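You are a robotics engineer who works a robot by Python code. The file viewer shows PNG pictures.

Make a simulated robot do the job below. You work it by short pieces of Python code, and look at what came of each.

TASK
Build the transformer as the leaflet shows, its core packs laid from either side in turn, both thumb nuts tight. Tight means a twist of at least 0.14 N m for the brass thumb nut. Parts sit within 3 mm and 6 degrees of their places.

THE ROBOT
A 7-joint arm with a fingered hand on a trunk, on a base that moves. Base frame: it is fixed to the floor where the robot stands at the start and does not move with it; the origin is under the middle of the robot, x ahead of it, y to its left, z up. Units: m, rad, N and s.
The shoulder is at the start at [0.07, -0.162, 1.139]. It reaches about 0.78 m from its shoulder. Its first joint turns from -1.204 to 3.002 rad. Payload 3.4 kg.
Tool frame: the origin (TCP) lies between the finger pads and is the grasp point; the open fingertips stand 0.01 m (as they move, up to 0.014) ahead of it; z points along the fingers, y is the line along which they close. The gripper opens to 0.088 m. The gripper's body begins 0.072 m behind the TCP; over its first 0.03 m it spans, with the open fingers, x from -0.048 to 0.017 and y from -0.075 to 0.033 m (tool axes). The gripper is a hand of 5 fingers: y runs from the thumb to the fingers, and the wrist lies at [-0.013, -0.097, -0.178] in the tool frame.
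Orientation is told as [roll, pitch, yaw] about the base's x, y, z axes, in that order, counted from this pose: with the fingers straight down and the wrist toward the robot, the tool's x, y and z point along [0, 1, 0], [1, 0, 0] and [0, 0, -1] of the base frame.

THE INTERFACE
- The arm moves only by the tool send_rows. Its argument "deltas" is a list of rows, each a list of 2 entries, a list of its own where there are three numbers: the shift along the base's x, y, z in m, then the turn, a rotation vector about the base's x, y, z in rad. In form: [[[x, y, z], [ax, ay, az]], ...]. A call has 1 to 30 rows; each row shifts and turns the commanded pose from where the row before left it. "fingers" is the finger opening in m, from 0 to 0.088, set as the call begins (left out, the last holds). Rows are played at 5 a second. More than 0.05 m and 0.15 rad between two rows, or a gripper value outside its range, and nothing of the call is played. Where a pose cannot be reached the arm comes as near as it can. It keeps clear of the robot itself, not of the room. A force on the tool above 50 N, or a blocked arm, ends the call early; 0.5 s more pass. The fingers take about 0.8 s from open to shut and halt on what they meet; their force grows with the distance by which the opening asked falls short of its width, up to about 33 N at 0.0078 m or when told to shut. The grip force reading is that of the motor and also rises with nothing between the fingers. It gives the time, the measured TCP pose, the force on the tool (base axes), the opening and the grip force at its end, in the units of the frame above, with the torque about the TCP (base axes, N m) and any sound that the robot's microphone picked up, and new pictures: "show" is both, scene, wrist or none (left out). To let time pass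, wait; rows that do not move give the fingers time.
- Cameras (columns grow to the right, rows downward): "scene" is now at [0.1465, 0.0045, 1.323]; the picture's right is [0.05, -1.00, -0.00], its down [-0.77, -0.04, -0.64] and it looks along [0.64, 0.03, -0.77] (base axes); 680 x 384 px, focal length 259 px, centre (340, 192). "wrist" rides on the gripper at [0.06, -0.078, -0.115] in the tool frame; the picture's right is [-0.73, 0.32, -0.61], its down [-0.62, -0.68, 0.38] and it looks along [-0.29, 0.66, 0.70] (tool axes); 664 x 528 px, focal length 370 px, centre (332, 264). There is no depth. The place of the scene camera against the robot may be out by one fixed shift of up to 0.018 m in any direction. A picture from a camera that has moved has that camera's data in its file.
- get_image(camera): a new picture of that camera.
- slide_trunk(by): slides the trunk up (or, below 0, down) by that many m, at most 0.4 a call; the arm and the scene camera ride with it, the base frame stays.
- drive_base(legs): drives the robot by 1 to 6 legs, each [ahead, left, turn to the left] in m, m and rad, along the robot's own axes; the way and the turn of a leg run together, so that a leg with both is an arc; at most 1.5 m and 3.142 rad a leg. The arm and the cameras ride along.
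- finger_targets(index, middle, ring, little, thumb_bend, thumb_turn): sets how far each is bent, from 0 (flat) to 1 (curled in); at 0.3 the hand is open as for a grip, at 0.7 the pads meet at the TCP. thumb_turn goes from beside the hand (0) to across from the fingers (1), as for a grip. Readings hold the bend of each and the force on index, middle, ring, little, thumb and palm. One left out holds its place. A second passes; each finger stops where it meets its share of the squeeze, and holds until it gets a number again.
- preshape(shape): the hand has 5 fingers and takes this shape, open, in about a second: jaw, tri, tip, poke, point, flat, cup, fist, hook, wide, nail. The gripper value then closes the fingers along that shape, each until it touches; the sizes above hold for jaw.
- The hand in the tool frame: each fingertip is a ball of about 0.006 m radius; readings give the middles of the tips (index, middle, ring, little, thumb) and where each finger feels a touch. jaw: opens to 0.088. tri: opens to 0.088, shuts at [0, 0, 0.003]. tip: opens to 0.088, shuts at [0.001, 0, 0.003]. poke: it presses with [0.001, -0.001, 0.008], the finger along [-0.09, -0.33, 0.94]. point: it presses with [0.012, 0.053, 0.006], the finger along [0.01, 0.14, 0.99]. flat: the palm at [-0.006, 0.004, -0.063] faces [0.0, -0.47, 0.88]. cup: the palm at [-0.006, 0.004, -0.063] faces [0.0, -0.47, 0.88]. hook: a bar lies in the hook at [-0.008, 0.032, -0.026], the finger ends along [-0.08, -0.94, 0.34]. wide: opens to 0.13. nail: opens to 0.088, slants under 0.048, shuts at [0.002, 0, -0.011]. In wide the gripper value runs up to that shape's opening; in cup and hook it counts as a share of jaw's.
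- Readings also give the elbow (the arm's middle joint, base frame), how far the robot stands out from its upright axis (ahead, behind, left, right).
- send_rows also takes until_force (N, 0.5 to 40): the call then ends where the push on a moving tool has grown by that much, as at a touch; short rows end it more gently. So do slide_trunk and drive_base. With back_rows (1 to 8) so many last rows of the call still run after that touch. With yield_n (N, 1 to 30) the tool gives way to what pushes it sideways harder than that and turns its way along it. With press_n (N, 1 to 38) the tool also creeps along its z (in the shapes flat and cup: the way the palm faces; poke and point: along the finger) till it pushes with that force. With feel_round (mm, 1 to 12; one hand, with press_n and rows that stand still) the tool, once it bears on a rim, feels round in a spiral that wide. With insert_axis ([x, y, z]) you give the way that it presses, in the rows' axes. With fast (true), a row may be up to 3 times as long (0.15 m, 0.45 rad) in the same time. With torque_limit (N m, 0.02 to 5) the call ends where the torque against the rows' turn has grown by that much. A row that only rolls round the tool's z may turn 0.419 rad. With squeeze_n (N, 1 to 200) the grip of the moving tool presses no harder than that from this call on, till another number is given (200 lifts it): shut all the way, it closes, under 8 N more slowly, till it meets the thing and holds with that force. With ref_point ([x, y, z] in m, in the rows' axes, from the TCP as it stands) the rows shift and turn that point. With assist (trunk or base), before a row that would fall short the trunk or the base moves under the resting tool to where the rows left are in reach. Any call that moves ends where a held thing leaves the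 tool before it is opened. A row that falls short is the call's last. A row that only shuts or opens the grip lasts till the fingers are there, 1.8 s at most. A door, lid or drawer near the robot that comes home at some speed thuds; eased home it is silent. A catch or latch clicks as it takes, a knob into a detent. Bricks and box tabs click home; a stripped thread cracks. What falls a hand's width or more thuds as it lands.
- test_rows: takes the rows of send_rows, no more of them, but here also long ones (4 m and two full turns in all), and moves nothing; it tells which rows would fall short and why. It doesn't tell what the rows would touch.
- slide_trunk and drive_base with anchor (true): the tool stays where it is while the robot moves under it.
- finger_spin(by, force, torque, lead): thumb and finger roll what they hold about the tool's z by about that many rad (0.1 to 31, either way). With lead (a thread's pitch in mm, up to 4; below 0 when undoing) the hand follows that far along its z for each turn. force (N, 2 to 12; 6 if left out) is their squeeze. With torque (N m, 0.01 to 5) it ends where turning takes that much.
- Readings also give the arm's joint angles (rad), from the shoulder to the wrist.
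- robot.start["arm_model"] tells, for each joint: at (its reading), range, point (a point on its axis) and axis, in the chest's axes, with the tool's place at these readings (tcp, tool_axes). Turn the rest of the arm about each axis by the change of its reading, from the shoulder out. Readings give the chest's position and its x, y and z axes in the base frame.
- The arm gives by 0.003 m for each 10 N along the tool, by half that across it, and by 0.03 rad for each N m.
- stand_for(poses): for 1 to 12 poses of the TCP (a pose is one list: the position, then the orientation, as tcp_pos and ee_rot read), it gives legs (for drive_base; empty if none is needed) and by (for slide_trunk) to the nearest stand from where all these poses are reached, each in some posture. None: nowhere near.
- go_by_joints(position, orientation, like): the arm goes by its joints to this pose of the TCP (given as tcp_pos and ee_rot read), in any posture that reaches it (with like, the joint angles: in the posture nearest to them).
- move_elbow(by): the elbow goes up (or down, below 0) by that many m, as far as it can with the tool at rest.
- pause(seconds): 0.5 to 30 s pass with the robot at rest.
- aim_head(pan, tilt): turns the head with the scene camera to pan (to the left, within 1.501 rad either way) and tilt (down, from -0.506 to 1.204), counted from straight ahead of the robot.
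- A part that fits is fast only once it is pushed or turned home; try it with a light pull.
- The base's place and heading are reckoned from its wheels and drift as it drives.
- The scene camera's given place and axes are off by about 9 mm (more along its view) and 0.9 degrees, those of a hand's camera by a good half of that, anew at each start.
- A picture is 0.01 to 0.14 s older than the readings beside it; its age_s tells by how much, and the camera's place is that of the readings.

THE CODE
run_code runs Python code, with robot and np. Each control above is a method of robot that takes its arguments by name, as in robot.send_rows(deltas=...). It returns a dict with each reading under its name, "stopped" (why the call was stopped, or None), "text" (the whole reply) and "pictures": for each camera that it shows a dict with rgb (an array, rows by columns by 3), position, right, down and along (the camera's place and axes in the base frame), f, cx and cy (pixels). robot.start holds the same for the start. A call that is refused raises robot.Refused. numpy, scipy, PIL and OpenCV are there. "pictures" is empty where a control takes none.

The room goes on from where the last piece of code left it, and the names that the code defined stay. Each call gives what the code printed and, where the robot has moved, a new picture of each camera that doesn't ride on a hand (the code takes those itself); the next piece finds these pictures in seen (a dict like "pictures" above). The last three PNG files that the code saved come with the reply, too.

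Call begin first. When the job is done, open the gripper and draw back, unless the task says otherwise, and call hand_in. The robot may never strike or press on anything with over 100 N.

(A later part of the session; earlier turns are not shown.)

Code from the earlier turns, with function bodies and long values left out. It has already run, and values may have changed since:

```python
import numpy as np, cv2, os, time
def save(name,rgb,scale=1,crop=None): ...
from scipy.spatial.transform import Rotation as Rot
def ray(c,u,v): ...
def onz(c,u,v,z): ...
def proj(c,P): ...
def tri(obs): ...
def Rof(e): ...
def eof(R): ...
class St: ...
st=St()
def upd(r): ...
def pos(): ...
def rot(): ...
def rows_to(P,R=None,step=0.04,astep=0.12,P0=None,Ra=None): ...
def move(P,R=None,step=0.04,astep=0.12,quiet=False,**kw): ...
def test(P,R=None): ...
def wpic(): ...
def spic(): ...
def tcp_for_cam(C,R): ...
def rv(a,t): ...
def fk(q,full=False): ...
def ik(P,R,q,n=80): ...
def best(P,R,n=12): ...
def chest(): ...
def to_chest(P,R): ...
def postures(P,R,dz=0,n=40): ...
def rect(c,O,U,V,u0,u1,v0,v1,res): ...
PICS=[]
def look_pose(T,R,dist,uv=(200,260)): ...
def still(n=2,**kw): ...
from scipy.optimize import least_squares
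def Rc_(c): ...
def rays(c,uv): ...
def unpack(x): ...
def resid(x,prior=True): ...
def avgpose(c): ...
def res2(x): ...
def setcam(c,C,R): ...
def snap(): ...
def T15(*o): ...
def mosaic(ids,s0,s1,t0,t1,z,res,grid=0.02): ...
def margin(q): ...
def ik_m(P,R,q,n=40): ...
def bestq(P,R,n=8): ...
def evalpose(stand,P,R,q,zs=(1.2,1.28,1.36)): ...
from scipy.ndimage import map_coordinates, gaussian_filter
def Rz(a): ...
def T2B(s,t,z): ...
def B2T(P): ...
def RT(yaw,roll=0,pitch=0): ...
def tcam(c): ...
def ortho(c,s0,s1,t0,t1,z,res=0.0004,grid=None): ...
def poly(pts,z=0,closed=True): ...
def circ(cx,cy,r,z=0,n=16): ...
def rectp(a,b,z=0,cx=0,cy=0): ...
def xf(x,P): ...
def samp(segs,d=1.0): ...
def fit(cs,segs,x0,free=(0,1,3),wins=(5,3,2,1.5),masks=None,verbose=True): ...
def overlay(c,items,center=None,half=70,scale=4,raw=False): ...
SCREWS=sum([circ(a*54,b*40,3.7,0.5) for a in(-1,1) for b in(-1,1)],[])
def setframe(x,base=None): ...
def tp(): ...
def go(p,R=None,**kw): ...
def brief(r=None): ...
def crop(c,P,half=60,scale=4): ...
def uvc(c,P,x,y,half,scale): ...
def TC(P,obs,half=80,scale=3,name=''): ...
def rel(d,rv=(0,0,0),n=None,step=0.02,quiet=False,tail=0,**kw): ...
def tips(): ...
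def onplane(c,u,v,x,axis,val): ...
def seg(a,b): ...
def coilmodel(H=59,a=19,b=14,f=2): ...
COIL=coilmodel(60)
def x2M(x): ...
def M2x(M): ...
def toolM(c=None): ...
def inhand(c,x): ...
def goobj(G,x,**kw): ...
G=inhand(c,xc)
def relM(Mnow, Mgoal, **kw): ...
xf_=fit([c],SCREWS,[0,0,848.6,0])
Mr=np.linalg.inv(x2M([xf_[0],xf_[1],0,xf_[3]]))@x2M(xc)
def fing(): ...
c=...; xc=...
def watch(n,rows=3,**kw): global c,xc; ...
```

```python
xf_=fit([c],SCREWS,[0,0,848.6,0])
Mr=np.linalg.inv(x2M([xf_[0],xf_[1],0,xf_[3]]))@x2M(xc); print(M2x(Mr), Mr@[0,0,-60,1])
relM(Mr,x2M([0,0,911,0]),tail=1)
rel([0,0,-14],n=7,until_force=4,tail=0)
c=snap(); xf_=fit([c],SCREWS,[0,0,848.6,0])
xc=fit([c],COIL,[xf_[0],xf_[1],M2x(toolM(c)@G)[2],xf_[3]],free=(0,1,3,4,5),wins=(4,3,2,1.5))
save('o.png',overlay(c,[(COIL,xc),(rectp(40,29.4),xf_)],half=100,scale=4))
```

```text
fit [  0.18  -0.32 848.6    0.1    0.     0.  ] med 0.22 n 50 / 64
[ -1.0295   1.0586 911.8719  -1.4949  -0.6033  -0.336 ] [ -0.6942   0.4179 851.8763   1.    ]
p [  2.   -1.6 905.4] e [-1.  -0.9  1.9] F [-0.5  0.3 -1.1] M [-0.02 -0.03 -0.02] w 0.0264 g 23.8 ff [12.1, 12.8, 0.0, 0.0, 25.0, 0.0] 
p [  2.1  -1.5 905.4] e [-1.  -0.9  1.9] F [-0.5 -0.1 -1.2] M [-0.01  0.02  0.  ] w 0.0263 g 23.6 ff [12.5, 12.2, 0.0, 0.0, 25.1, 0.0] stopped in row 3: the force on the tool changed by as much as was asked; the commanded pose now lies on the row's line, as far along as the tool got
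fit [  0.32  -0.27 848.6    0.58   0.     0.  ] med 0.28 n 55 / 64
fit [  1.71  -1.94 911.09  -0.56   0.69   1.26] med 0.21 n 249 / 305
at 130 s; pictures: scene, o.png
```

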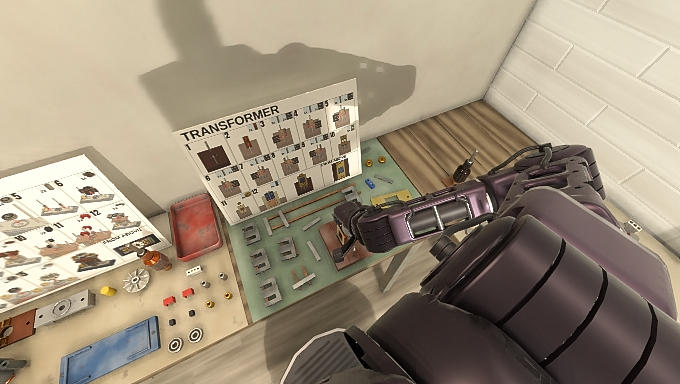

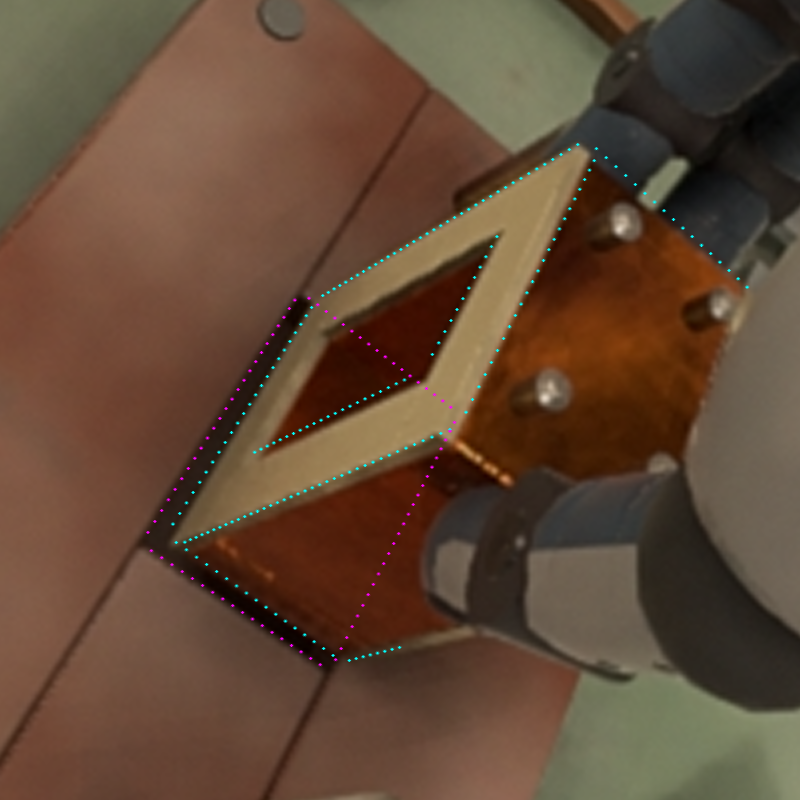

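```python
fing(); print(st.r['text'][:500])
still(4,squeeze_n=10); brief(); fing()
c=snap(); xf_=fit([c],SCREWS,[0,0,848.6,0])
xc=fit([c],COIL,[xc[0],xc[1]-0.5,xc[2]-0.5,xc[3]],free=range(6),wins=(6,4,3,2,1.5))
save('o.png',overlay(c,[(COIL,xc),(rectp(40,29.4),xf_)],half=130,scale=3.5))
```

```text
tips [[7.3, 21.4, 2.9], [-8.7, 22.4, 3.7], [-0.7, -23.6, 2.4]] touch [[6.6, 16.9, 3.1], [-7.6, 17.8, 3.9], None, None, [-0.7, -19.2, 2.1]] bend [0.56, 0.56, 1.0, 1.0, 0.57, 1.0]
time: 130.4
tcp_pos: [0.4302, 0.1037, 0.9054]
ee_rot: [-0.018, -0.015, 0.179]
wrist_force: [-0.5, -0.2, -1.2]
moment: [-0.01, 0.02, 0.0]
grip_width: 0.0263
grasp_force: 23.6
shape: tri
bend: [0.56, 0.56, 1.0, 1.0, 0.57, 1.0]
finger forces: [12.5, 12.2, 0.0, 0.0, 25.1, 0.0]
fingertips: [[0.0073, 0.0214, 0.0029], [-0.0087, 0.0224, 0.0037], [-0.021, -0.0038, -0.0551], [-0.0312, -0.0054, -0.0588], [-0.0007, -0.0236, 0.0024]]
touch: [[0.0066, 0.0169, 0.0031], [-0.0076, 0.0178, 0.0039], -, -, [-0.0007
p [  3.2   1.4 905.7] e [-1.  -0.9  1.9] F [ 0.4 -0.1  0.8] M [ 0.   -0.05  0.02] w 0.0301 g 10.4 ff [5.2, 6.7, 0.1, 0.0, 11.4, 0.0] 
tips [[5.4, 21.8, 2.8], [-7.1, 21.5, 3.3], [0.6, -25.0, 3.2]] touch [[6.4, 17.1, 2.9], [-6.9, 18.8, 4.1], None, None, [-0.6, -21.0, 3.0]] bend [0.56, 0.55, 1.0, 1.0, 0.55, 1.0]
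fit [  0.54   0.39 848.6    0.51   0.     0.  ] med 0.25 n 50 / 64
fit [  0.23  -0.08 910.93   1.56  -0.58  -0.32] med 0.18 n 294 / 305
at 132 s; pictures: scene, o.png
```

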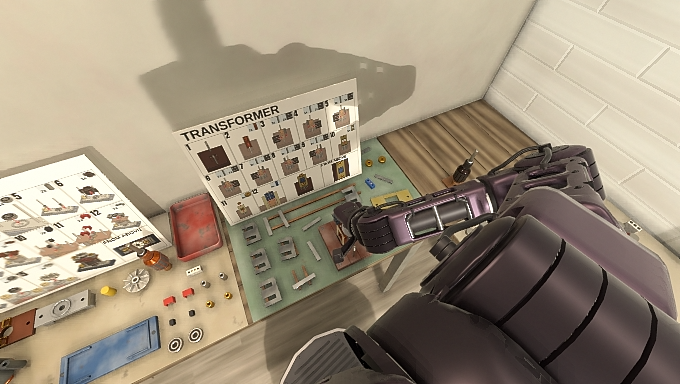

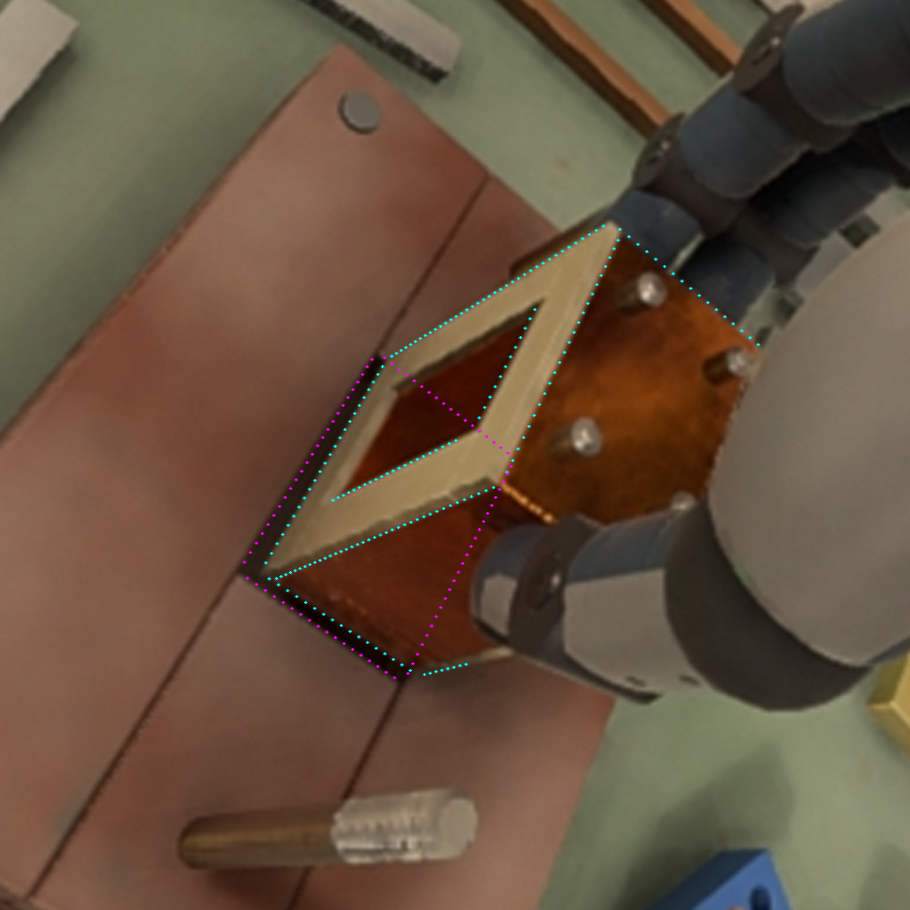

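```python
print(fit([PICS[i] for i in(20,21,22,25,26,len(PICS)-1)],SCREWS,[0,0,848.6,0],free=(0,1,2,3)))
for i in (20,21,22,25,26,len(PICS)-1): fit([PICS[i]],SCREWS,[0,0,848.6,0],free=(0,1,2,3))
rel([0,0,2.5],tail=1)
def meas_coil():
    global c,xc,xf_,Mr
    c=snap(); xf_=fit([c],SCREWS,[0,0,848.6,0],free=(0,1,2,3),verbose=False)
    xc=fit([c],COIL,[xf_[0],xf_[1],M2x(toolM(c)@G)[2],xf_[3]],free=(0,1,3,4,5),wins=(6,4,3,2,1.5))
    Mr=np.linalg.inv(x2M([xf_[0],xf_[1],0,xf_[3]]))@x2M(xc); print('fix',xf_.round(2),'rel',M2x(Mr).round(2),'foot',(Mr@[0,0,-60,1]).round(2))
meas_coil()
save('o.png',overlay(c,[(COIL,xc),(rectp(40,29.4),xf_)],half=100,scale=4))
```

```text
fit [  0.38  -0.03 849.24   0.15   0.     0.  ] med 0.35 n 337 / 384
[  0.3819  -0.0339 849.2414   0.1528   0.       0.    ]
fit [  0.21  -0.49 848.3    0.02   0.     0.  ] med 0.3 n 62 / 64
fit [ -0.33   0.13 848.34  -0.03   0.     0.  ] med 0.29 n 59 / 64
fit [ -0.1    1.01 847.13   0.1    0.     0.  ] med 0.19 n 63 / 64
fit [  0.48  -0.01 849.23   0.16   0.     0.  ] med 0.22 n 48 / 64
fit [  0.26  -0.37 848.37   0.21   0.     0.  ] med 0.26 n 53 / 64
fit [  0.52   0.38 848.6    0.5    0.     0.  ] med 0.26 n 51 / 64
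p [  2.9   0.8 907.3] e [-1.  -0.9  1.9] F [-0.5 -0.1 -2. ] M [ 0.02 -0.02 -0.01] w 0.0308 g 9.9 ff [5.3, 5.9, 0.0, 0.1, 11.3, 0.0] 
fit [ -0.23   0.4  912.47  -0.24   2.57   1.69] med 0.27 n 264 / 305
fix [  0.21   0.6  849.7    0.25   0.     0.  ] rel [ -0.44  -0.2  912.47  -0.49   2.57   1.69] foot [ -2.18   2.51 852.55   1.  ]
at 132 s; pictures: scene, o.png
```

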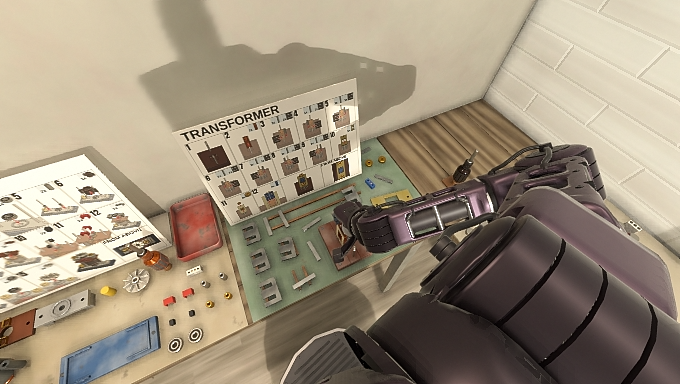

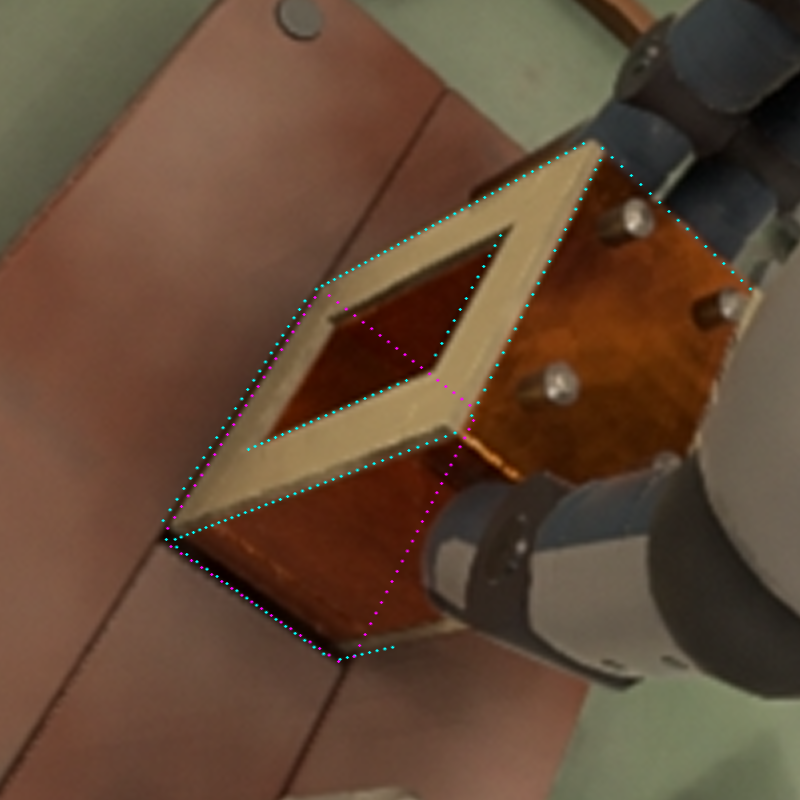

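```python
rel([0.3,-0.9,0],rv=(0,0,-0.3),tail=2)
rel([0,0,-14],n=14,until_force=3.5)
c=snap(); xf_=fit([c],SCREWS,[0,0,848.6,0],free=(0,1,2,3))
save('o.png',overlay(c,[(rectp(40,29.4),xf_)],center=proj(tcam(c),[0,0,0.875]),half=100,scale=4))
```

```text
p [  2.1  -0.9 908.4] e [-1.  -0.9  1.9] F [-0.3 -0.7 -1.6] M [-0.01 -0.04 -0.02] w 0.0308 g 9.8 ff [5.3, 6.0, 0.1, 0.0, 11.2, 0.1] 
p [  3.2   0.4 905.8] e [-1.  -0.9  1.9] F [ 0.2  0.3 -1.6] M [-0.01 -0.01 -0.01] w 0.0312 g 10.1 ff [5.1, 6.5, 0.0, 0.0, 11.5, 0.1] stopped in row 5: the force on the tool changed by as much as was asked; the commanded pose now lies on the row's line, as far along as the tool got
fit [  1.13  -0.4  848.14   0.16   0.     0.  ] med 0.23 n 51 / 64
at 135 s; pictures: scene, o.png
```

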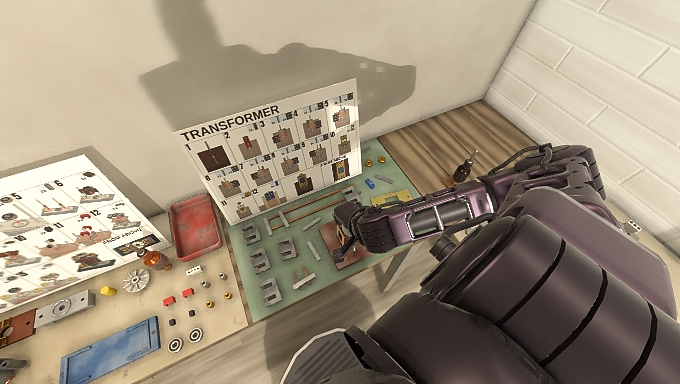

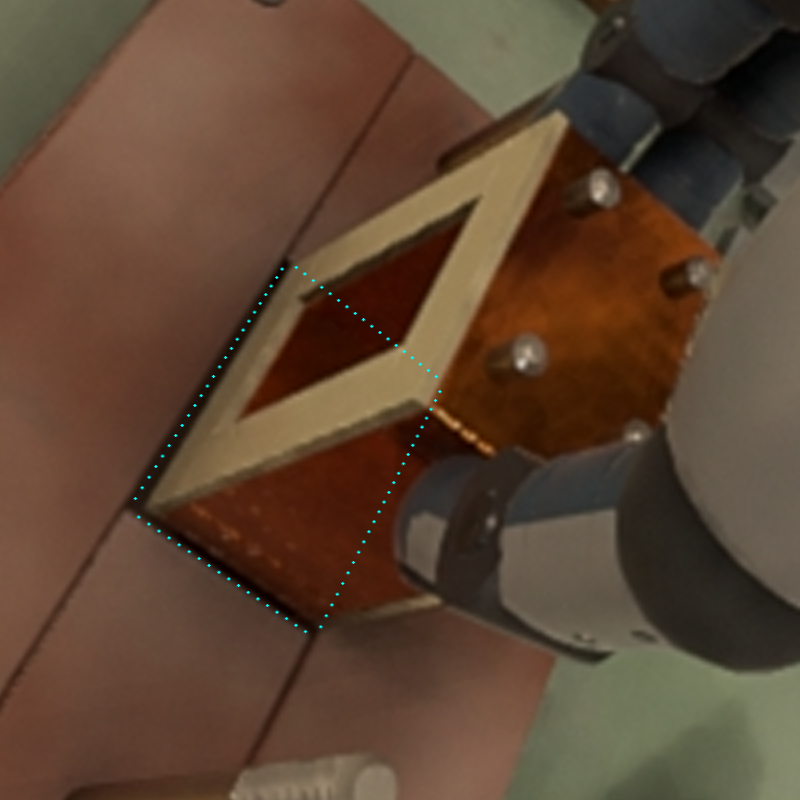

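```python
for d in ([0,1.0],[0,0.5],[-0.8,0],[0,-0.8],[1.4,0],[0,0.8]):
    rel([d[0],d[1],1.5],tail=1,quiet=True)
    r=rel([0,0,-6],n=6,until_force=3.5)
    if tp()[2]<903.8: break
if tp()[2]<903.8:
    rel([0,0,-10],n=10,until_force=4)
c=snap(); xf_=fit([c],SCREWS,[0,0,848.6,0],free=(0,1,2,3))
save('o.png',overlay(c,[(rectp(40,29.4),xf_)],center=proj(tcam(c),[0,0,0.875]),half=100,scale=4))
```

```text
p [  3.4   0.8 907.1] e [-1.  -0.9  1.9] F [-0.7 -0.4  0.4] M [-0.02  0.   -0.03] w 0.0307 g 9.6 ff [4.8, 6.4, 0.1, 0.0, 11.3, 0.1] stopped in row 5: the force on the tool changed by as much as was asked; the commanded pose now lies on the row's line, as far along as the tool got
p [  1.6   1.6 906.3] e [-1.  -0.9  1.9] F [ 0.2 -0.3 -1.7] M [ 0.01 -0.03  0.01] w 0.0303 g 10.0 ff [4.7, 6.6, 0.1, 0.1, 11.3, 0.1] stopped in row 5: the force on the tool changed by as much as was asked; the commanded pose now lies on the row's line, as far along as the tool got
p [  2.7   1.5 905.9] e [-1.  -0.9  1.9] F [-0.3 -0.4 -0.6] M [-0.03  0.    0.01] w 0.0308 g 10.4 ff [4.8, 6.2, 0.0, 0.0, 11.3, 0.0] stopped in row 4: the force on the tool changed by as much as was asked; the commanded pose now lies on the row's line, as far along as the tool got
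p [  1.1  -0.1 907.2] e [-1.  -0.9  1.9] F [-1.2  0.5 -0.5] M [-0.02 -0.04 -0.01] w 0.0309 g 10.3 ff [5.0, 6.1, 0.0, 0.1, 11.1, 0.1] stopped in row 5: the force on the tool changed by as much as was asked; the commanded pose now lies on the row's line, as far along as the tool got
p [  3.1  -0.5 906. ] e [-1.  -0.9  1.9] F [ 0.6  0.6 -1. ] M [ 0.01 -0.03  0.02] w 0.0309 g 10.1 ff [4.9, 6.0, 0.0, 0.0, 11.1, 0.1] stopped in row 5: the force on the tool changed by as much as was asked; the commanded pose now lies on the row's line, as far along as the tool got
p [  4.1   2.  905.5] e [-1.  -0.9  1.9] F [ 0.1  0.3 -0.8] M [-0.02 -0.05  0.  ] w 0.0301 g 10.1 ff [4.7, 6.3, 0.0, 0.0, 11.0, 0.0] stopped in row 5: the force on the tool changed by as much as was asked; the commanded pose now lies on the row's line, as far along as the tool got
fit [  0.37   0.64 848.83   0.42   0.     0.  ] med 0.26 n 56 / 64
at 147 s; pictures: scene, o.png
```

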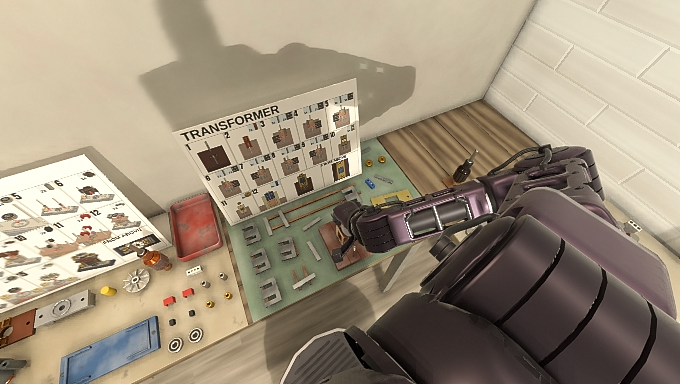

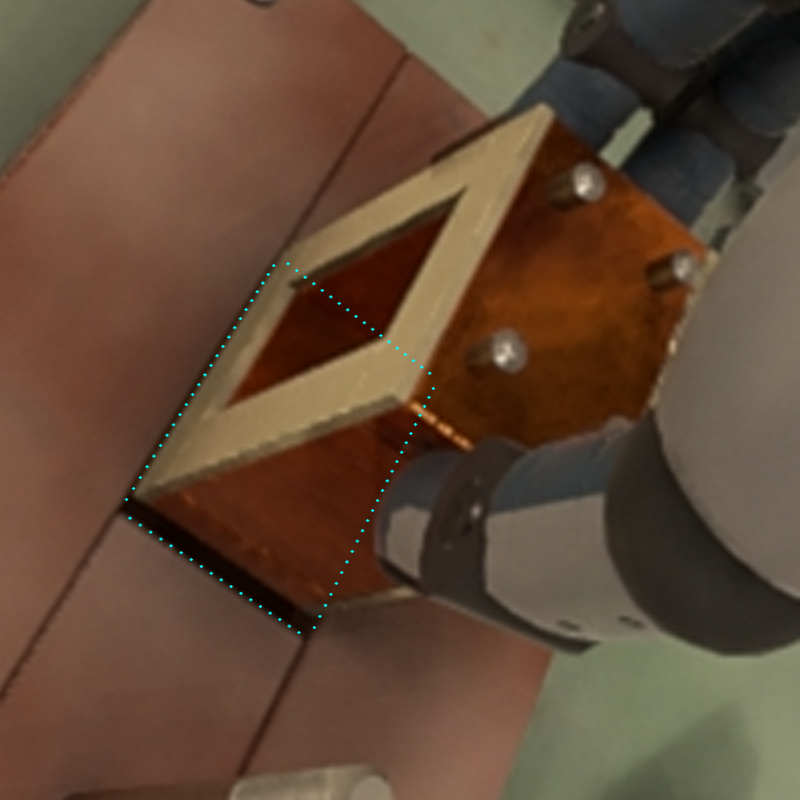

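```python
def pseg(a,b,toward=None,ch=(0.33,0.33,0.33)):
    # toward: 3D direction in which the picture gets brighter (weights ch)
    return [(np.array(a,float),np.array(b,float),None if toward is None else np.array(toward,float),np.array(ch,float))]
def samp(segs,d=1.0,full=False):
    P=[];T=[];W=[];C=[]
    for sg in segs:
        a,b=sg[:2]; L=np.linalg.norm(b-a); m=0.8 if L>4 else 0; n=max(1,int((L-2*m)/d))
        for k in range(n):
            P.append(a+(b-a)/L*(m+(k+.5)/n*(L-2*m)));T.append((b-a)/L)
            W.append(np.zeros(3) if len(sg)<3 or sg[2] is None else sg[2]);C.append(np.ones(3)/3 if len(sg)<3 else sg[3])
    if full: return np.array(P),np.array(T),np.array(W),np.array(C)
    return np.array(P),np.array(T)
LAST={}
def fit(cs,segs,x0,free=(0,1,3),wins=(5,3,2,1.5),masks=None,verbose=True,prior=None):
    x=np.array(list(x0)+[0]*(6-len(x0)),float); xi=x.copy(); P,T,W,CH=samp(segs,full=True); free=list(free); pol=np.abs(W).sum(1)>0
    cs=[c if 'raw' not in c else tcam(c) for c in cs]
    for win in wins:
        obs=[]
        for ci,c in enumerate(cs):
            if 'g' not in c: c['g']=gaussian_filter(c['rgb'].astype(float),(0.5,0.5,0))
            uv=proj(c,xf(x,P));tv=proj(c,xf(x,P+0.1*T))-uv;tv/=np.linalg.norm(tv,axis=1)[:,None];nv=np.c_[-tv[:,1],tv[:,0]]
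            sg=np.sign(((proj(c,xf(x,P+0.1*W))-uv)*nv).sum(1))
            o=np.arange(-win-0.5,win+0.51,0.25); pr=0
            for k in(-1,0,1):
                q=uv[:,None]+o[None,:,None]*nv[:,None]+k*tv[:,None]
                pr=pr+np.stack([map_coordinates(c['g'][...,ch],[q[...,1],q[...,0]],order=1,mode='nearest') for ch in range(3)],-1)/3
            df=pr[:,4:]-pr[:,:-4]
            g=np.where(pol[:,None],1.7*sg[:,None]*(df*CH[:,None]).sum(-1),np.linalg.norm(df,axis=-1));oo=o[2:-2]
            k=np.argmax(g*np.exp(-0.5*(oo/win)**2),1); k=np.clip(k,1,len(oo)-2); ii=np.arange(len(k))
            for _ in range(3): k=np.clip(k+np.where(g[ii,k+1]>g[ii,k],1,np.where(g[ii,k-1]>g[ii,k],-1,0)),1,len(oo)-2)
            a,b,cc=g[ii,k-1],g[ii,k],g[ii,k+1]; ok=(b>=a)&(b>=cc)&(b>4)&(uv[:,0]>3)&(uv[:,0]<660)&(uv[:,1]>3)&(uv[:,1]<524)
            off=oo[k]+0.25*np.clip(0.5*(a-cc)/(a-2*b+cc-1e-9),-1,1)
            if masks is not None and masks[ci] is not None:
                ok&=masks[ci][np.clip(uv[:,1].astype(int),0,527),np.clip(uv[:,0].astype(int),0,663)]>0
            obs.append((c,ok,uv+off[:,None]*nv,nv,np.sqrt(np.clip(b,0,20)/20)))
        def f(y):
            xx=x.copy();xx[free]=y
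            r=np.concatenate([(((proj(c,xf(xx,P))-tg)*nv).sum(1)*wg)[ok] for c,ok,tg,nv,wg in obs])
            if prior is not None: r=np.r_[r,np.tile(((xx-xi)/np.array(prior))[free]*0.3,10)]
            return r
        s=least_squares(f,x[free],loss='cauchy',f_scale=max(0.3,win/5)); x[free]=s.x
    LAST['med']=float(np.median(np.abs(s.fun))); LAST['inl']=(np.abs(s.fun)<0.6).sum()/(len(P)*len(cs))
    if verbose: print('fit',np.round(x,2),'med',round(LAST['med'],2),'inl',round(LAST['inl'],2))
    return x
def overlay(c,items,center=None,half=70,scale=4,raw=False):
    c=c if 'raw' not in c else tcam(c)
    if center is None:
        segs,x=items[0]; center=proj(c,xf(np.r_[x,[0]*(6-len(x))],np.array([a[0] for a in segs]+[a[1] for a in segs]))).mean(0)
    hx,hy=(half,half) if np.isscalar(half) else half
    u0,v0=center[0]-hx,center[1]-hy
    M=np.array([[scale,0,-u0*scale],[0,scale,-v0*scale]],float)
    im=cv2.warpAffine(c['rgb'],M,(int(2*hx*scale),int(2*hy*scale)),flags=cv2.INTER_CUBIC)
    cols=[(0,255,255),(255,0,255),(0,255,0),(255,255,0),(255,0,0)]
    if not raw:
      for k,(segs,x) in enumerate(items):
        x=np.r_[x,[0]*(6-len(x))]; P,_=samp(segs,1.5)
        for q in (proj(c,xf(x,P))-[u0,v0])*scale: cv2.circle(im,(int(q[0]*16),int(q[1]*16)),12,cols[k%5],-1,cv2.LINE_AA,4)
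    return im
Gc=(0,1,0);Rch=(1,0,0)
FOOT=pseg((-19,14,0),(19,14,0),(0,0,1),Gc)+pseg((-19,12,0),(-19,-12,0),(0,0,1),Rch)
POCK=pseg((-20,14.7,0),(12,14.7,0),(0,1,0),Rch)+pseg((-20,14.7,0),(-20,-14.7,0),(-1,0,0),Rch)
def meas_foot(zb=849.5):
    global c,xp_,xo
    xp_=fit([c],POCK,[xf_[0],xf_[1],xf_[2],xf_[3]],wins=(3,2,1.5))
    xo=fit([c],FOOT,[xf_[0]+1,xf_[1]-0.5,xf_[2]+max(0,tp()[2]-906),xf_[3]],wins=(4,3,2,1.5))
    print('foot rel pocket',(xo-xp_).round(2))
meas_foot()
save('o.png',overlay(c,[(FOOT,xo),(POCK,xp_)],half=55,scale=7))
```

```text
fit [  0.29   1.51 848.83   0.55   0.     0.  ] med 0.08 inl 0.96
fit [  1.85   1.11 848.83   0.41   0.     0.  ] med 0.06 inl 1.0
foot rel pocket [ 1.55 -0.4   0.   -0.14  0.    0.  ]
at 147 s; pictures: o.png
```

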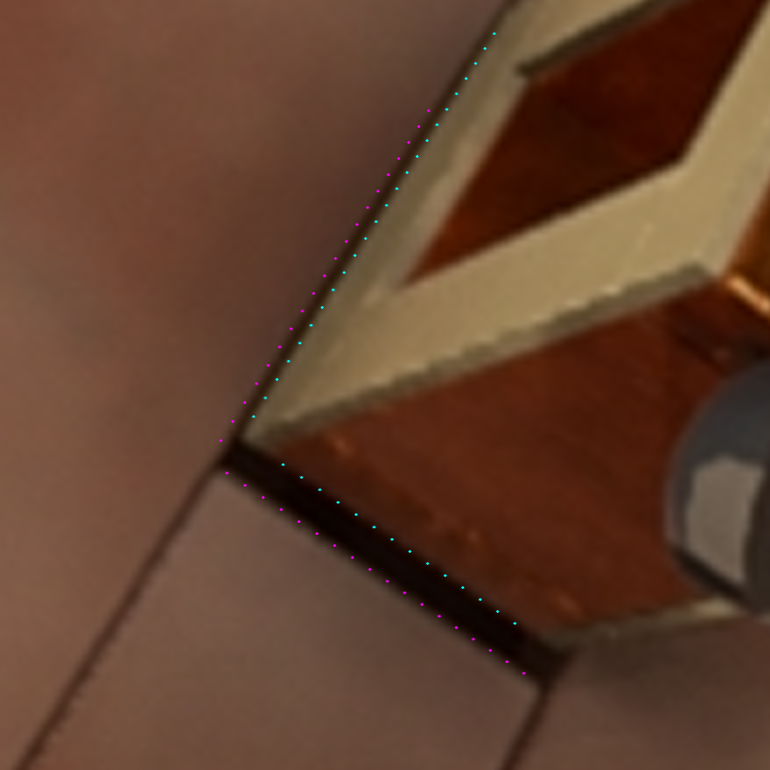

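```python
for k in range(6):
    d=xo-xp_
    rel([-d[0],-d[1]-0.1,1.5],rv=(0,0,-0.7*d[3]),tail=2,quiet=True)
    r=rel([0,0,-6],n=6,until_force=3.5)
    if tp()[2]<903.8: break
    c=snap(); xf_=fit([c],SCREWS,[0,0,848.6,0],free=(0,1,2,3),verbose=False); meas_foot()
if tp()[2]<903.8:
    rel([0,0,-10],n=10,until_force=4)
c=snap(); xf_=fit([c],SCREWS,[0,0,848.6,0],free=(0,1,2,3))
save('o.png',overlay(c,[(rectp(40,29.4),xf_)],center=proj(tcam(c),[0,0,0.875]),half=100,scale=4))
```

```text
p [  1.5   2.5 906.3] e [-1.  -0.9  1.9] F [ 0.3  0.1 -0.3] M [-0.03  0.01  0.01] w 0.0299 g 9.9 ff [5.2, 6.4, 0.1, 0.0, 11.0, 0.1] stopped in row 5: the force on the tool changed by as much as was asked; the commanded pose now lies on the row's line, as far along as the tool got
fit [ -0.44   0.15 848.9    0.4    0.     0.  ] med 0.06 inl 0.49
fit [  0.84   0.52 849.2    0.87   0.     0.  ] med 0.12 inl 0.84
foot rel pocket [1.29 0.37 0.3  0.47 0.   0.  ]
p [  1.2  -0.1 907.5] e [-1.1 -0.8  1.2] F [ 1.  -0.6 -0.2] M [ 0.01 -0.02  0.07] w 0.0296 g 9.9 ff [5.3, 6.7, 0.0, 0.0, 10.9, 0.0] stopped in row 4: the force on the tool changed by as much as was asked; the commanded pose now lies on the row's line, as far along as the tool got
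fit [  0.53  -0.89 847.99  -0.06   0.     0.  ] med 0.05 inl 0.49
fit [  2.58  -0.73 849.49   0.16   0.     0.  ] med 0.21 inl 0.98
foot rel pocket [2.05 0.16 1.5  0.22 0.   0.  ]
p [  0.4   1.7 907.5] e [-1.1 -0.9  1.2] F [ 1.6  0.2 -0.5] M [ 0.04 -0.05  0.02] w 0.0296 g 10.5 ff [4.7, 7.2, 0.1, 0.0, 10.3, 0.0] stopped in row 4: the force on the tool changed by as much as was asked; the commanded pose now lies on the row's line, as far along as the tool got
fit [  0.27  -0.59 848.18  -0.11   0.     0.  ] med 0.06 inl 0.49
fit [  0.85  -0.02 849.68  -0.04   0.     0.  ] med 0.15 inl 0.86
foot rel pocket [0.58 0.56 1.5  0.07 0.   0.  ]
p [ -1.5  -1.6 907.3] e [-1.1 -1.   1.1] F [ 2.2  0.1 -0.8] M [ 0.04 -0.12 -0.06] w 0.0296 g 9.9 ff [5.0, 7.3, 0.1, 0.0, 10.3, 0.0] stopped in row 4: the force on the tool changed by as much as was asked; the commanded pose now lies on the row's line, as far along as the tool got
fit [ -0.84  -0.66 848.78   0.     0.     0.  ] med 0.09 inl 0.49
fit [ -0.3    0.96 850.08  -0.59   0.     0.  ] med 0.08 inl 0.9
foot rel pocket [ 0.54  1.63  1.3  -0.59  0.    0.  ]
p [ -1.1  -1.4 905.3] e [-1.  -1.   1.2] F [ 1.   0.5 -1.5] M [ 0.02 -0.06  0.01] w 0.0299 g 9.9 ff [4.8, 7.2, 0.1, 0.1, 10.5, 0.0] stopped in row 6: the force on the tool changed by as much as was asked; the commanded pose now lies on the row's line, as far along as the tool got
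fit [ -0.43   0.08 847.83  -0.27   0.     0.  ] med 0.06 inl 0.49
fit [  0.44   1.69 847.83  -0.41   0.     0.  ] med 0.05 inl 0.88
foot rel pocket [ 0.87  1.62  0.   -0.14  0.    0.  ]
p [ -0.7  -3.5 903. ] e [-1.5 -1.   1.7] F [ 3.1  1.7 -0.6] M [ 0.01 -0.19  0.  ] w 0.0301 g 10.0 ff [5.9, 7.6, 0.0, 0.0, 10.1, 0.0] 
p [ -1.7  -4.1 899. ] e [-1.2 -1.3  1.6] F [ 1.6 -0.3 -0.4] M [ 0.04 -0.06  0.01] w 0.0308 g 9.9 ff [5.5, 7.5, 0.0, 0.0, 10.6, 0.0] stopped in row 8: the force on the tool changed by as much as was asked; the commanded pose now lies on the row's line, as far along as the tool got
fit [  0.58   0.87 849.45   0.04   0.     0.  ] med 0.26 inl 0.62
at 161 s; pictures: scene, o.png
```

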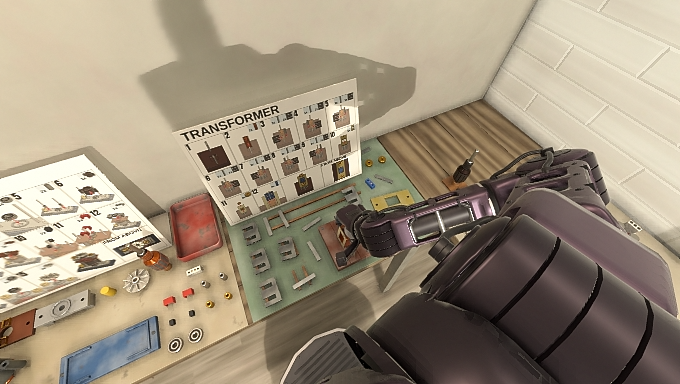

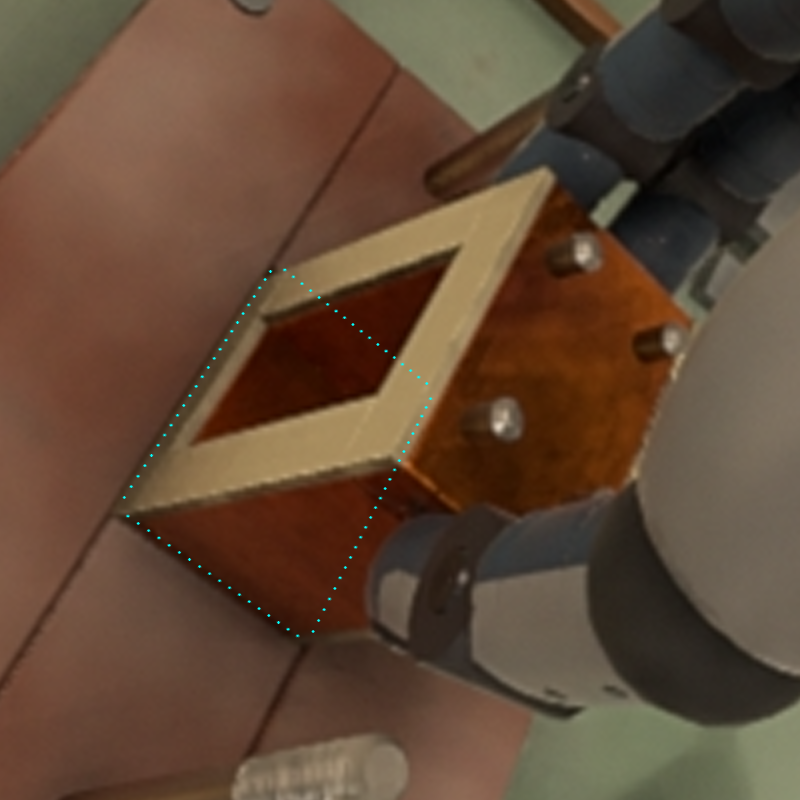

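```python
rel([3,4.5,0],n=4,tail=2,until_force=6)
rel([0,0,-8],n=8,until_force=5)
still(3); brief()
c=snap(); xf_=fit([c],SCREWS,[0,0,848.6,0],free=(0,1,2,3))
COILV=seg((-19,12,0),(19,12,0))+seg((-19,12,0),(-19,12,-48))+seg((19,14,0),(19,14,-48))+seg((19,14,0),(19,-14,0))+seg((-10.6,14,-12),(-10.6,14,-45))+seg((-10,14,-10),(10,14,-10))
xc=fit([c],COILV,[0,0,M2x(toolM(c)@G)[2],0],free=(0,1,3,4,5),wins=(6,4,3,2,1.5))
save('o.png',overlay(c,[(COILV,xc),(rectp(40,29.4),xf_)],center=proj(tcam(c),[0,0,0.875]),half=100,scale=4))
```

```text
p [ -0.2   2.2 898.7] e [-1.3 -1.1  1.6] F [ 0.6 -0.8 -0.9] M [-0.02 -0.05 -0.01] w 0.0304 g 10.1 ff [4.8, 7.3, 0.0, 0.0, 11.7, 0.0] 
p [ -0.5   0.7 896.3] e [-1.3 -1.1  1.7] F [1.2 0.5 0.6] M [-0.04  0.01  0.04] w 0.0317 g 9.6 ff [4.9, 7.0, 0.0, 0.0, 11.3, 0.0] stopped in row 5: the force on the tool changed by as much as was asked; the commanded pose now lies on the row's line, as far along as the tool got
p [ -0.6   0.8 896.3] e [-1.3 -1.1  1.7] F [ 0.6 -0.2  0.9] M [-0.03  0.01  0.01] w 0.0317 g 10.0 ff [5.1, 7.0, 0.0, 0.1, 11.2, 0.0] 
fit [  0.05  -0.14 849.     0.35   0.     0.  ] med 0.3 inl 0.67
fit [ -1.91  -0.08 901.77  -1.55   1.52   0.17] med 0.18 inl 0.63
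at 165 s; pictures: scene, o.png
```

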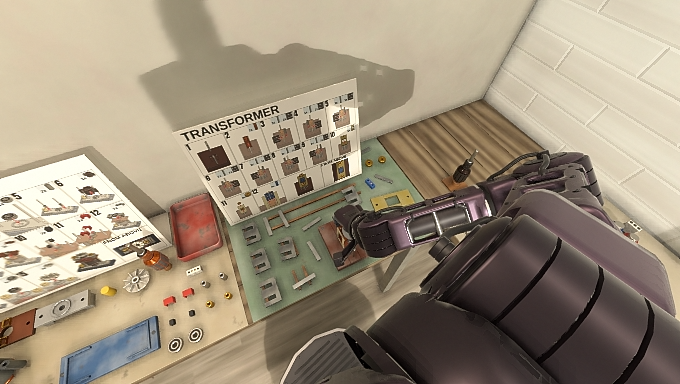

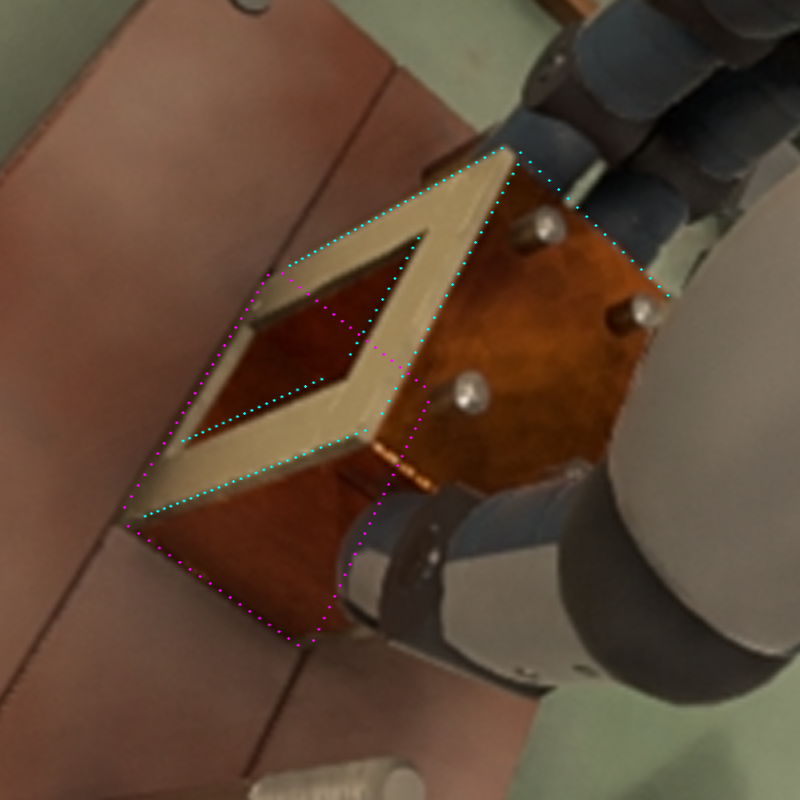

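```python
rel([1.5,0,0],tail=1)
still(4,fingers=0.048); brief()
rel([0,0,50],until_force=5)
NP=[]
for s,t,yaw,pit,d in ((0.0,0.0,0.0,0.0,0.26),(0.0,0.0,0.7,0.0,0.26),(0.0,0.0,1.5,-0.15,0.27)):
    R=RT(yaw)@Rot.from_euler('x',pit).as_matrix()
    P=look_pose(T2B(s,t,0.865),R,d); P[2]=max(P[2],0.95); 
    move(P,R); still(); c=snap(); NP.append(c); print(c['i'],st.r['joint angles'])
save('o.png',np.hstack([crop(c,[0,0,872],65,4) for c in NP]))
```

```text
p [  0.8  -0.1 897.6] e [-1.3 -1.1  1.7] F [-0.2  1.1  0.5] M [ 0.01  0.09 -0.02] w 0.0316 g 9.7 ff [5.0, 6.7, 0.0, 0.0, 11.7, 0.0] 
p [  1.   -0.4 897.7] e [-1.3 -1.1  1.7] F [-0.3 -0.2 -0.3] M [0.01 0.06 0.02] w 0.049 g 0.0 ff [0.0, 0.2, 0.0, 0.0, 0.0, 0.0] 
p [  0.7   1.3 947.4] e [-1.3 -1.2  1.7] F [0.  0.3 0.3] M [-0.03 -0.01  0.  ] w 0.0495 g 0.0 ff [0.0, 0.0, 0.1, 0.0, 0.0, 0.1] 
p [-51.6 -49.4 963. ] e [ 0.2 -0.1 -0. ] F [0.2 0.6 0.2] M [0.04 0.   0.  ] w 0.0488 g 0.1 ff [0.0, 0.0, 0.0, 0.0, 0.0, 0.1] 
58 [-0.218, 1.571, -0.916, 2.485, -0.216, -1.077, 1.901]
p [ -9.  -73.8 961.1] e [ 0.   0.2 39.9] F [0.1 0.3 0.2] M [-0.02 -0.01 -0.02] w 0.0488 g 0.0 ff [0.1, 0.0, 0.0, 0.0, 0.0, 0.0] 
59 [-0.204, 1.735, -0.829, 2.159, -0.393, -0.23, 1.676]
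p [ 45.9 -75.6 960.8] e [-0.3 -8.8 86.2] F [ 0.1 -0.5 -0.4] M [0.01 0.03 0.  ] w 0.0488 g 0.2 ff [0.0, 0.1, 0.0, 0.0, 0.1, 0.0] 
60 [0.096, 1.414, -0.679, 1.593, -0.78, 0.869, 1.405]
at 176 s; pictures: scene, o.png
```

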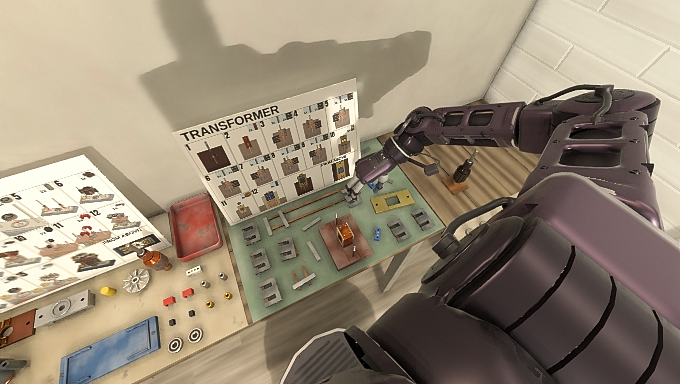

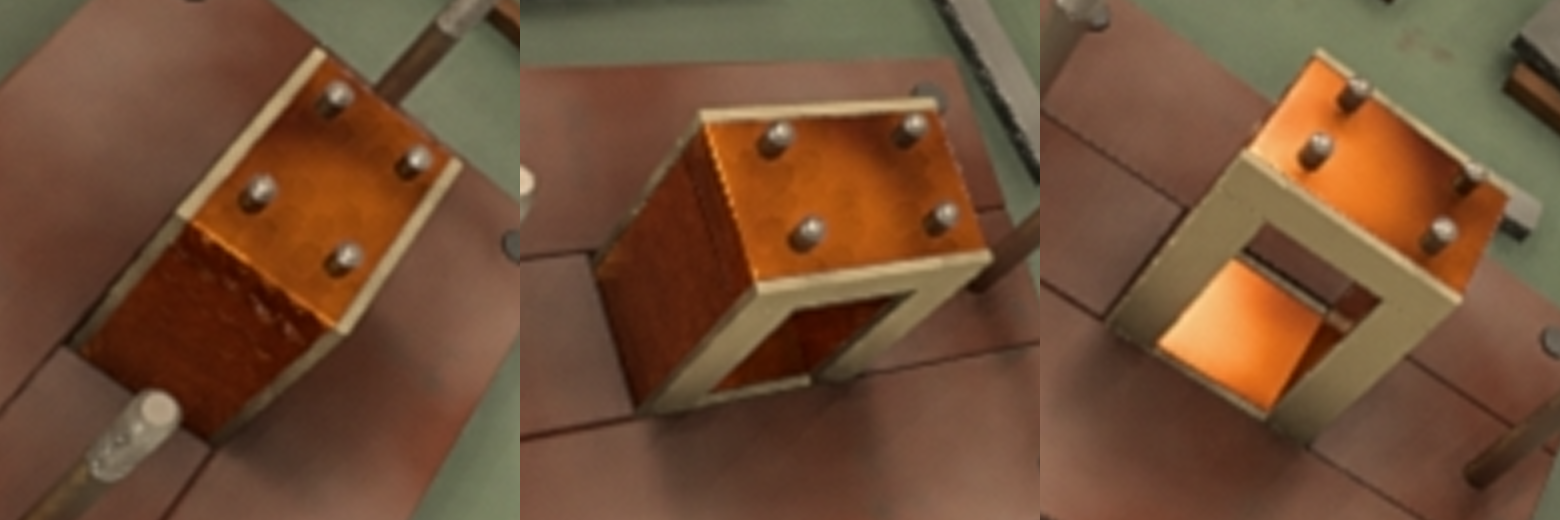

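```python
def reg(c,verbose=False):
    x=fit([c],SCREWS,[0,0,848.6,0],free=(0,1,2,3),verbose=verbose,prior=(1,1,0.7,0.3,1,1))
    T=tcam(c); M=x2M([x[0],x[1],x[2]-848.6,x[3]]); A=M[:3,:3].T
    T['position']=A@(T['position']-M[:3,3]/1000)
    for k in('right','down','along'): T[k]=A@T[k]
    c['reg']=x; return x
Pq=[0,0,872]
cen={c['i']:proj(tcam(c),np.array(Pq)/1000) for c in NP}
for c in NP: print(reg(c))
def TC2(obs,half,scale,name=''):
    X,r=tri([(tcam(PICS[i]),cen[i][0]-half+(x%(2*half*scale))/scale,cen[i][1]-half+(y%(2*half*scale))/scale) for i,x,y in obs]); print(name,np.round(X*1000,1),r); return X*1000
for n,o in dict(FL=[(58,319,47),(59,934,97),(60,1511,195)],FR=[(58,463,163),(59,991,252),(60,1461,298)],NR=[(58,345,333),(59,759,291),(60,1241,155)],NL=[(58,175,214),(59,700,109),(60,1319,48)],
  tunTN=[(59,790,311),(60,1263,222)],tunTF=[(59,917,289),(60,1382,299)],tunBN=[(59,699,403),(60,1152,349)],tunBF=[(59,811,385),(60,1264,419)],
  p1=[(58,262,188),(59,779,133),(60,1357,91)],p2=[(58,340,95),(59,914,127),(60,1473,176)],p3=[(58,418,159),(59,946,214),(60,1442,232)],p4=[(58,348,256),(59,811,229),(60,1320,147)],pockNR=[(58,213,447),(59,636,412),(60,1105,320)],pockNL=[(58,64,341),(59,591,252),(60,1187,208)]).items(): TC2(o,65,4,n)
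```

```text
[ -0.2916   0.1304 848.3625   0.211    0.       0.    ]
[  0.3601  -0.0125 848.6676  -0.0647   0.       0.    ]
[  1.1645   0.0767 848.3352   0.0872   0.       0.    ]
FL [ 19.1  13.9 900.3] [[-0.5, 0.9], [0.5, -0.1], [0.5, -0.1]]
FR [ 18.6 -13.9 901.8] [[-0.2, 0.1], [0.6, -0.2], [-0.5, -0.0]]
NR [-19.1 -14.5 900.6] [[-0.0, 0.7], [0.5, -0.9], [-0.2, 0.2]]
NL [-19.5  13.7 900.6] [[0.3, 0.1], [0.0, -0.8], [-0.5, 0.3]]
tunTN [-11.  -15.2 891.6] [[0.5, -0.6], [-0.8, 0.2]]
tunTF [ 10.  -14.7 892. ] [[0.4, -0.5], [-0.6, 0.2]]
tunBN [-11.  -15.4 850.8] [[-0.1, 0.1], [0.1, -0.0]]
tunBF [ 10.2 -15.  849.3] [[0.5, -0.7], [-0.9, 0.2]]
p1 [-11.1   7.1 904.7] [[-0.4, 1.1], [0.6, -0.5], [0.4, 0.0]]
p2 [ 10.9   7.  904.7] [[-0.3, 0.8], [0.6, -0.6], [0.0, 0.1]]
p3 [ 10.8  -7.8 905. ] [[-0.0, 0.5], [0.3, -0.6], [-0.1, 0.2]]
p4 [-11.   -8.  904.8] [[-0.1, 0.6], [0.5, -0.6], [-0.2, 0.2]]
pockNR [-19.7 -14.1 848.4] [[-0.2, 0.3], [0.6, -0.4], [-0.4, 0.1]]
pockNL [-20.   14.5 849.5] [[0.2, 0.8], [0.2, -1.1], [-0.1, 0.4]]
at 176 s; pictures: none, as the robot has not moved
```

```python
def view(T,yaw,pit=0,d=0.24,zmin=0.93,uv=(200,260),roll=0):
    R=RT(yaw,roll)@Rot.from_euler('x',pit).as_matrix()
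    P=look_pose(T2B(*(np.array(T)/1000)),R,d,uv); P[2]=max(P[2],zmin)
    move(P,R,quiet=True); still(); c=snap(); print(c['i'],tp().round(0),st.r['joint angles'],st.r['stopped']); return c
go([40,40,965],RT(1.0))
NP=[view([49,185,835],1.4,0.1,0.22,0.93),view([49,185,835],0.7,0.0,0.22,0.9),view([49,195,835],0.0,0.0,0.22,0.9)]
Pq=[49,185,835]
save('o.png',np.vstack([np.hstack([crop(c,[49,219,835],70,3.6) for c in NP]),np.hstack([crop(c,[49,146,835],70,3.6) for c in NP])]))
```

```text
p [ 40.4  41.7 967. ] e [ 0.1  0.2 57.4] F [-0.5  0.5  0.1] M [-0.01 -0.02 -0.01] w 0.0487 g 0.0 ff [0.1, 0.0, 0.0, 0.0, 0.1, 0.0] 
61 [ 95. 151. 928.] [0.45, 0.682, -0.681, 1.703, -2.046, 1.183, 2.539] None
62 [ 60. 126. 901.] [-0.08, 0.408, -0.19, 1.984, -2.663, 1.161, 3.014] None
63 [ 49. 130. 903.] [-0.152, 0.202, -0.072, 2.044, -2.854, 1.23, 3.016] None
at 183 s; pictures: scene, o.png
```

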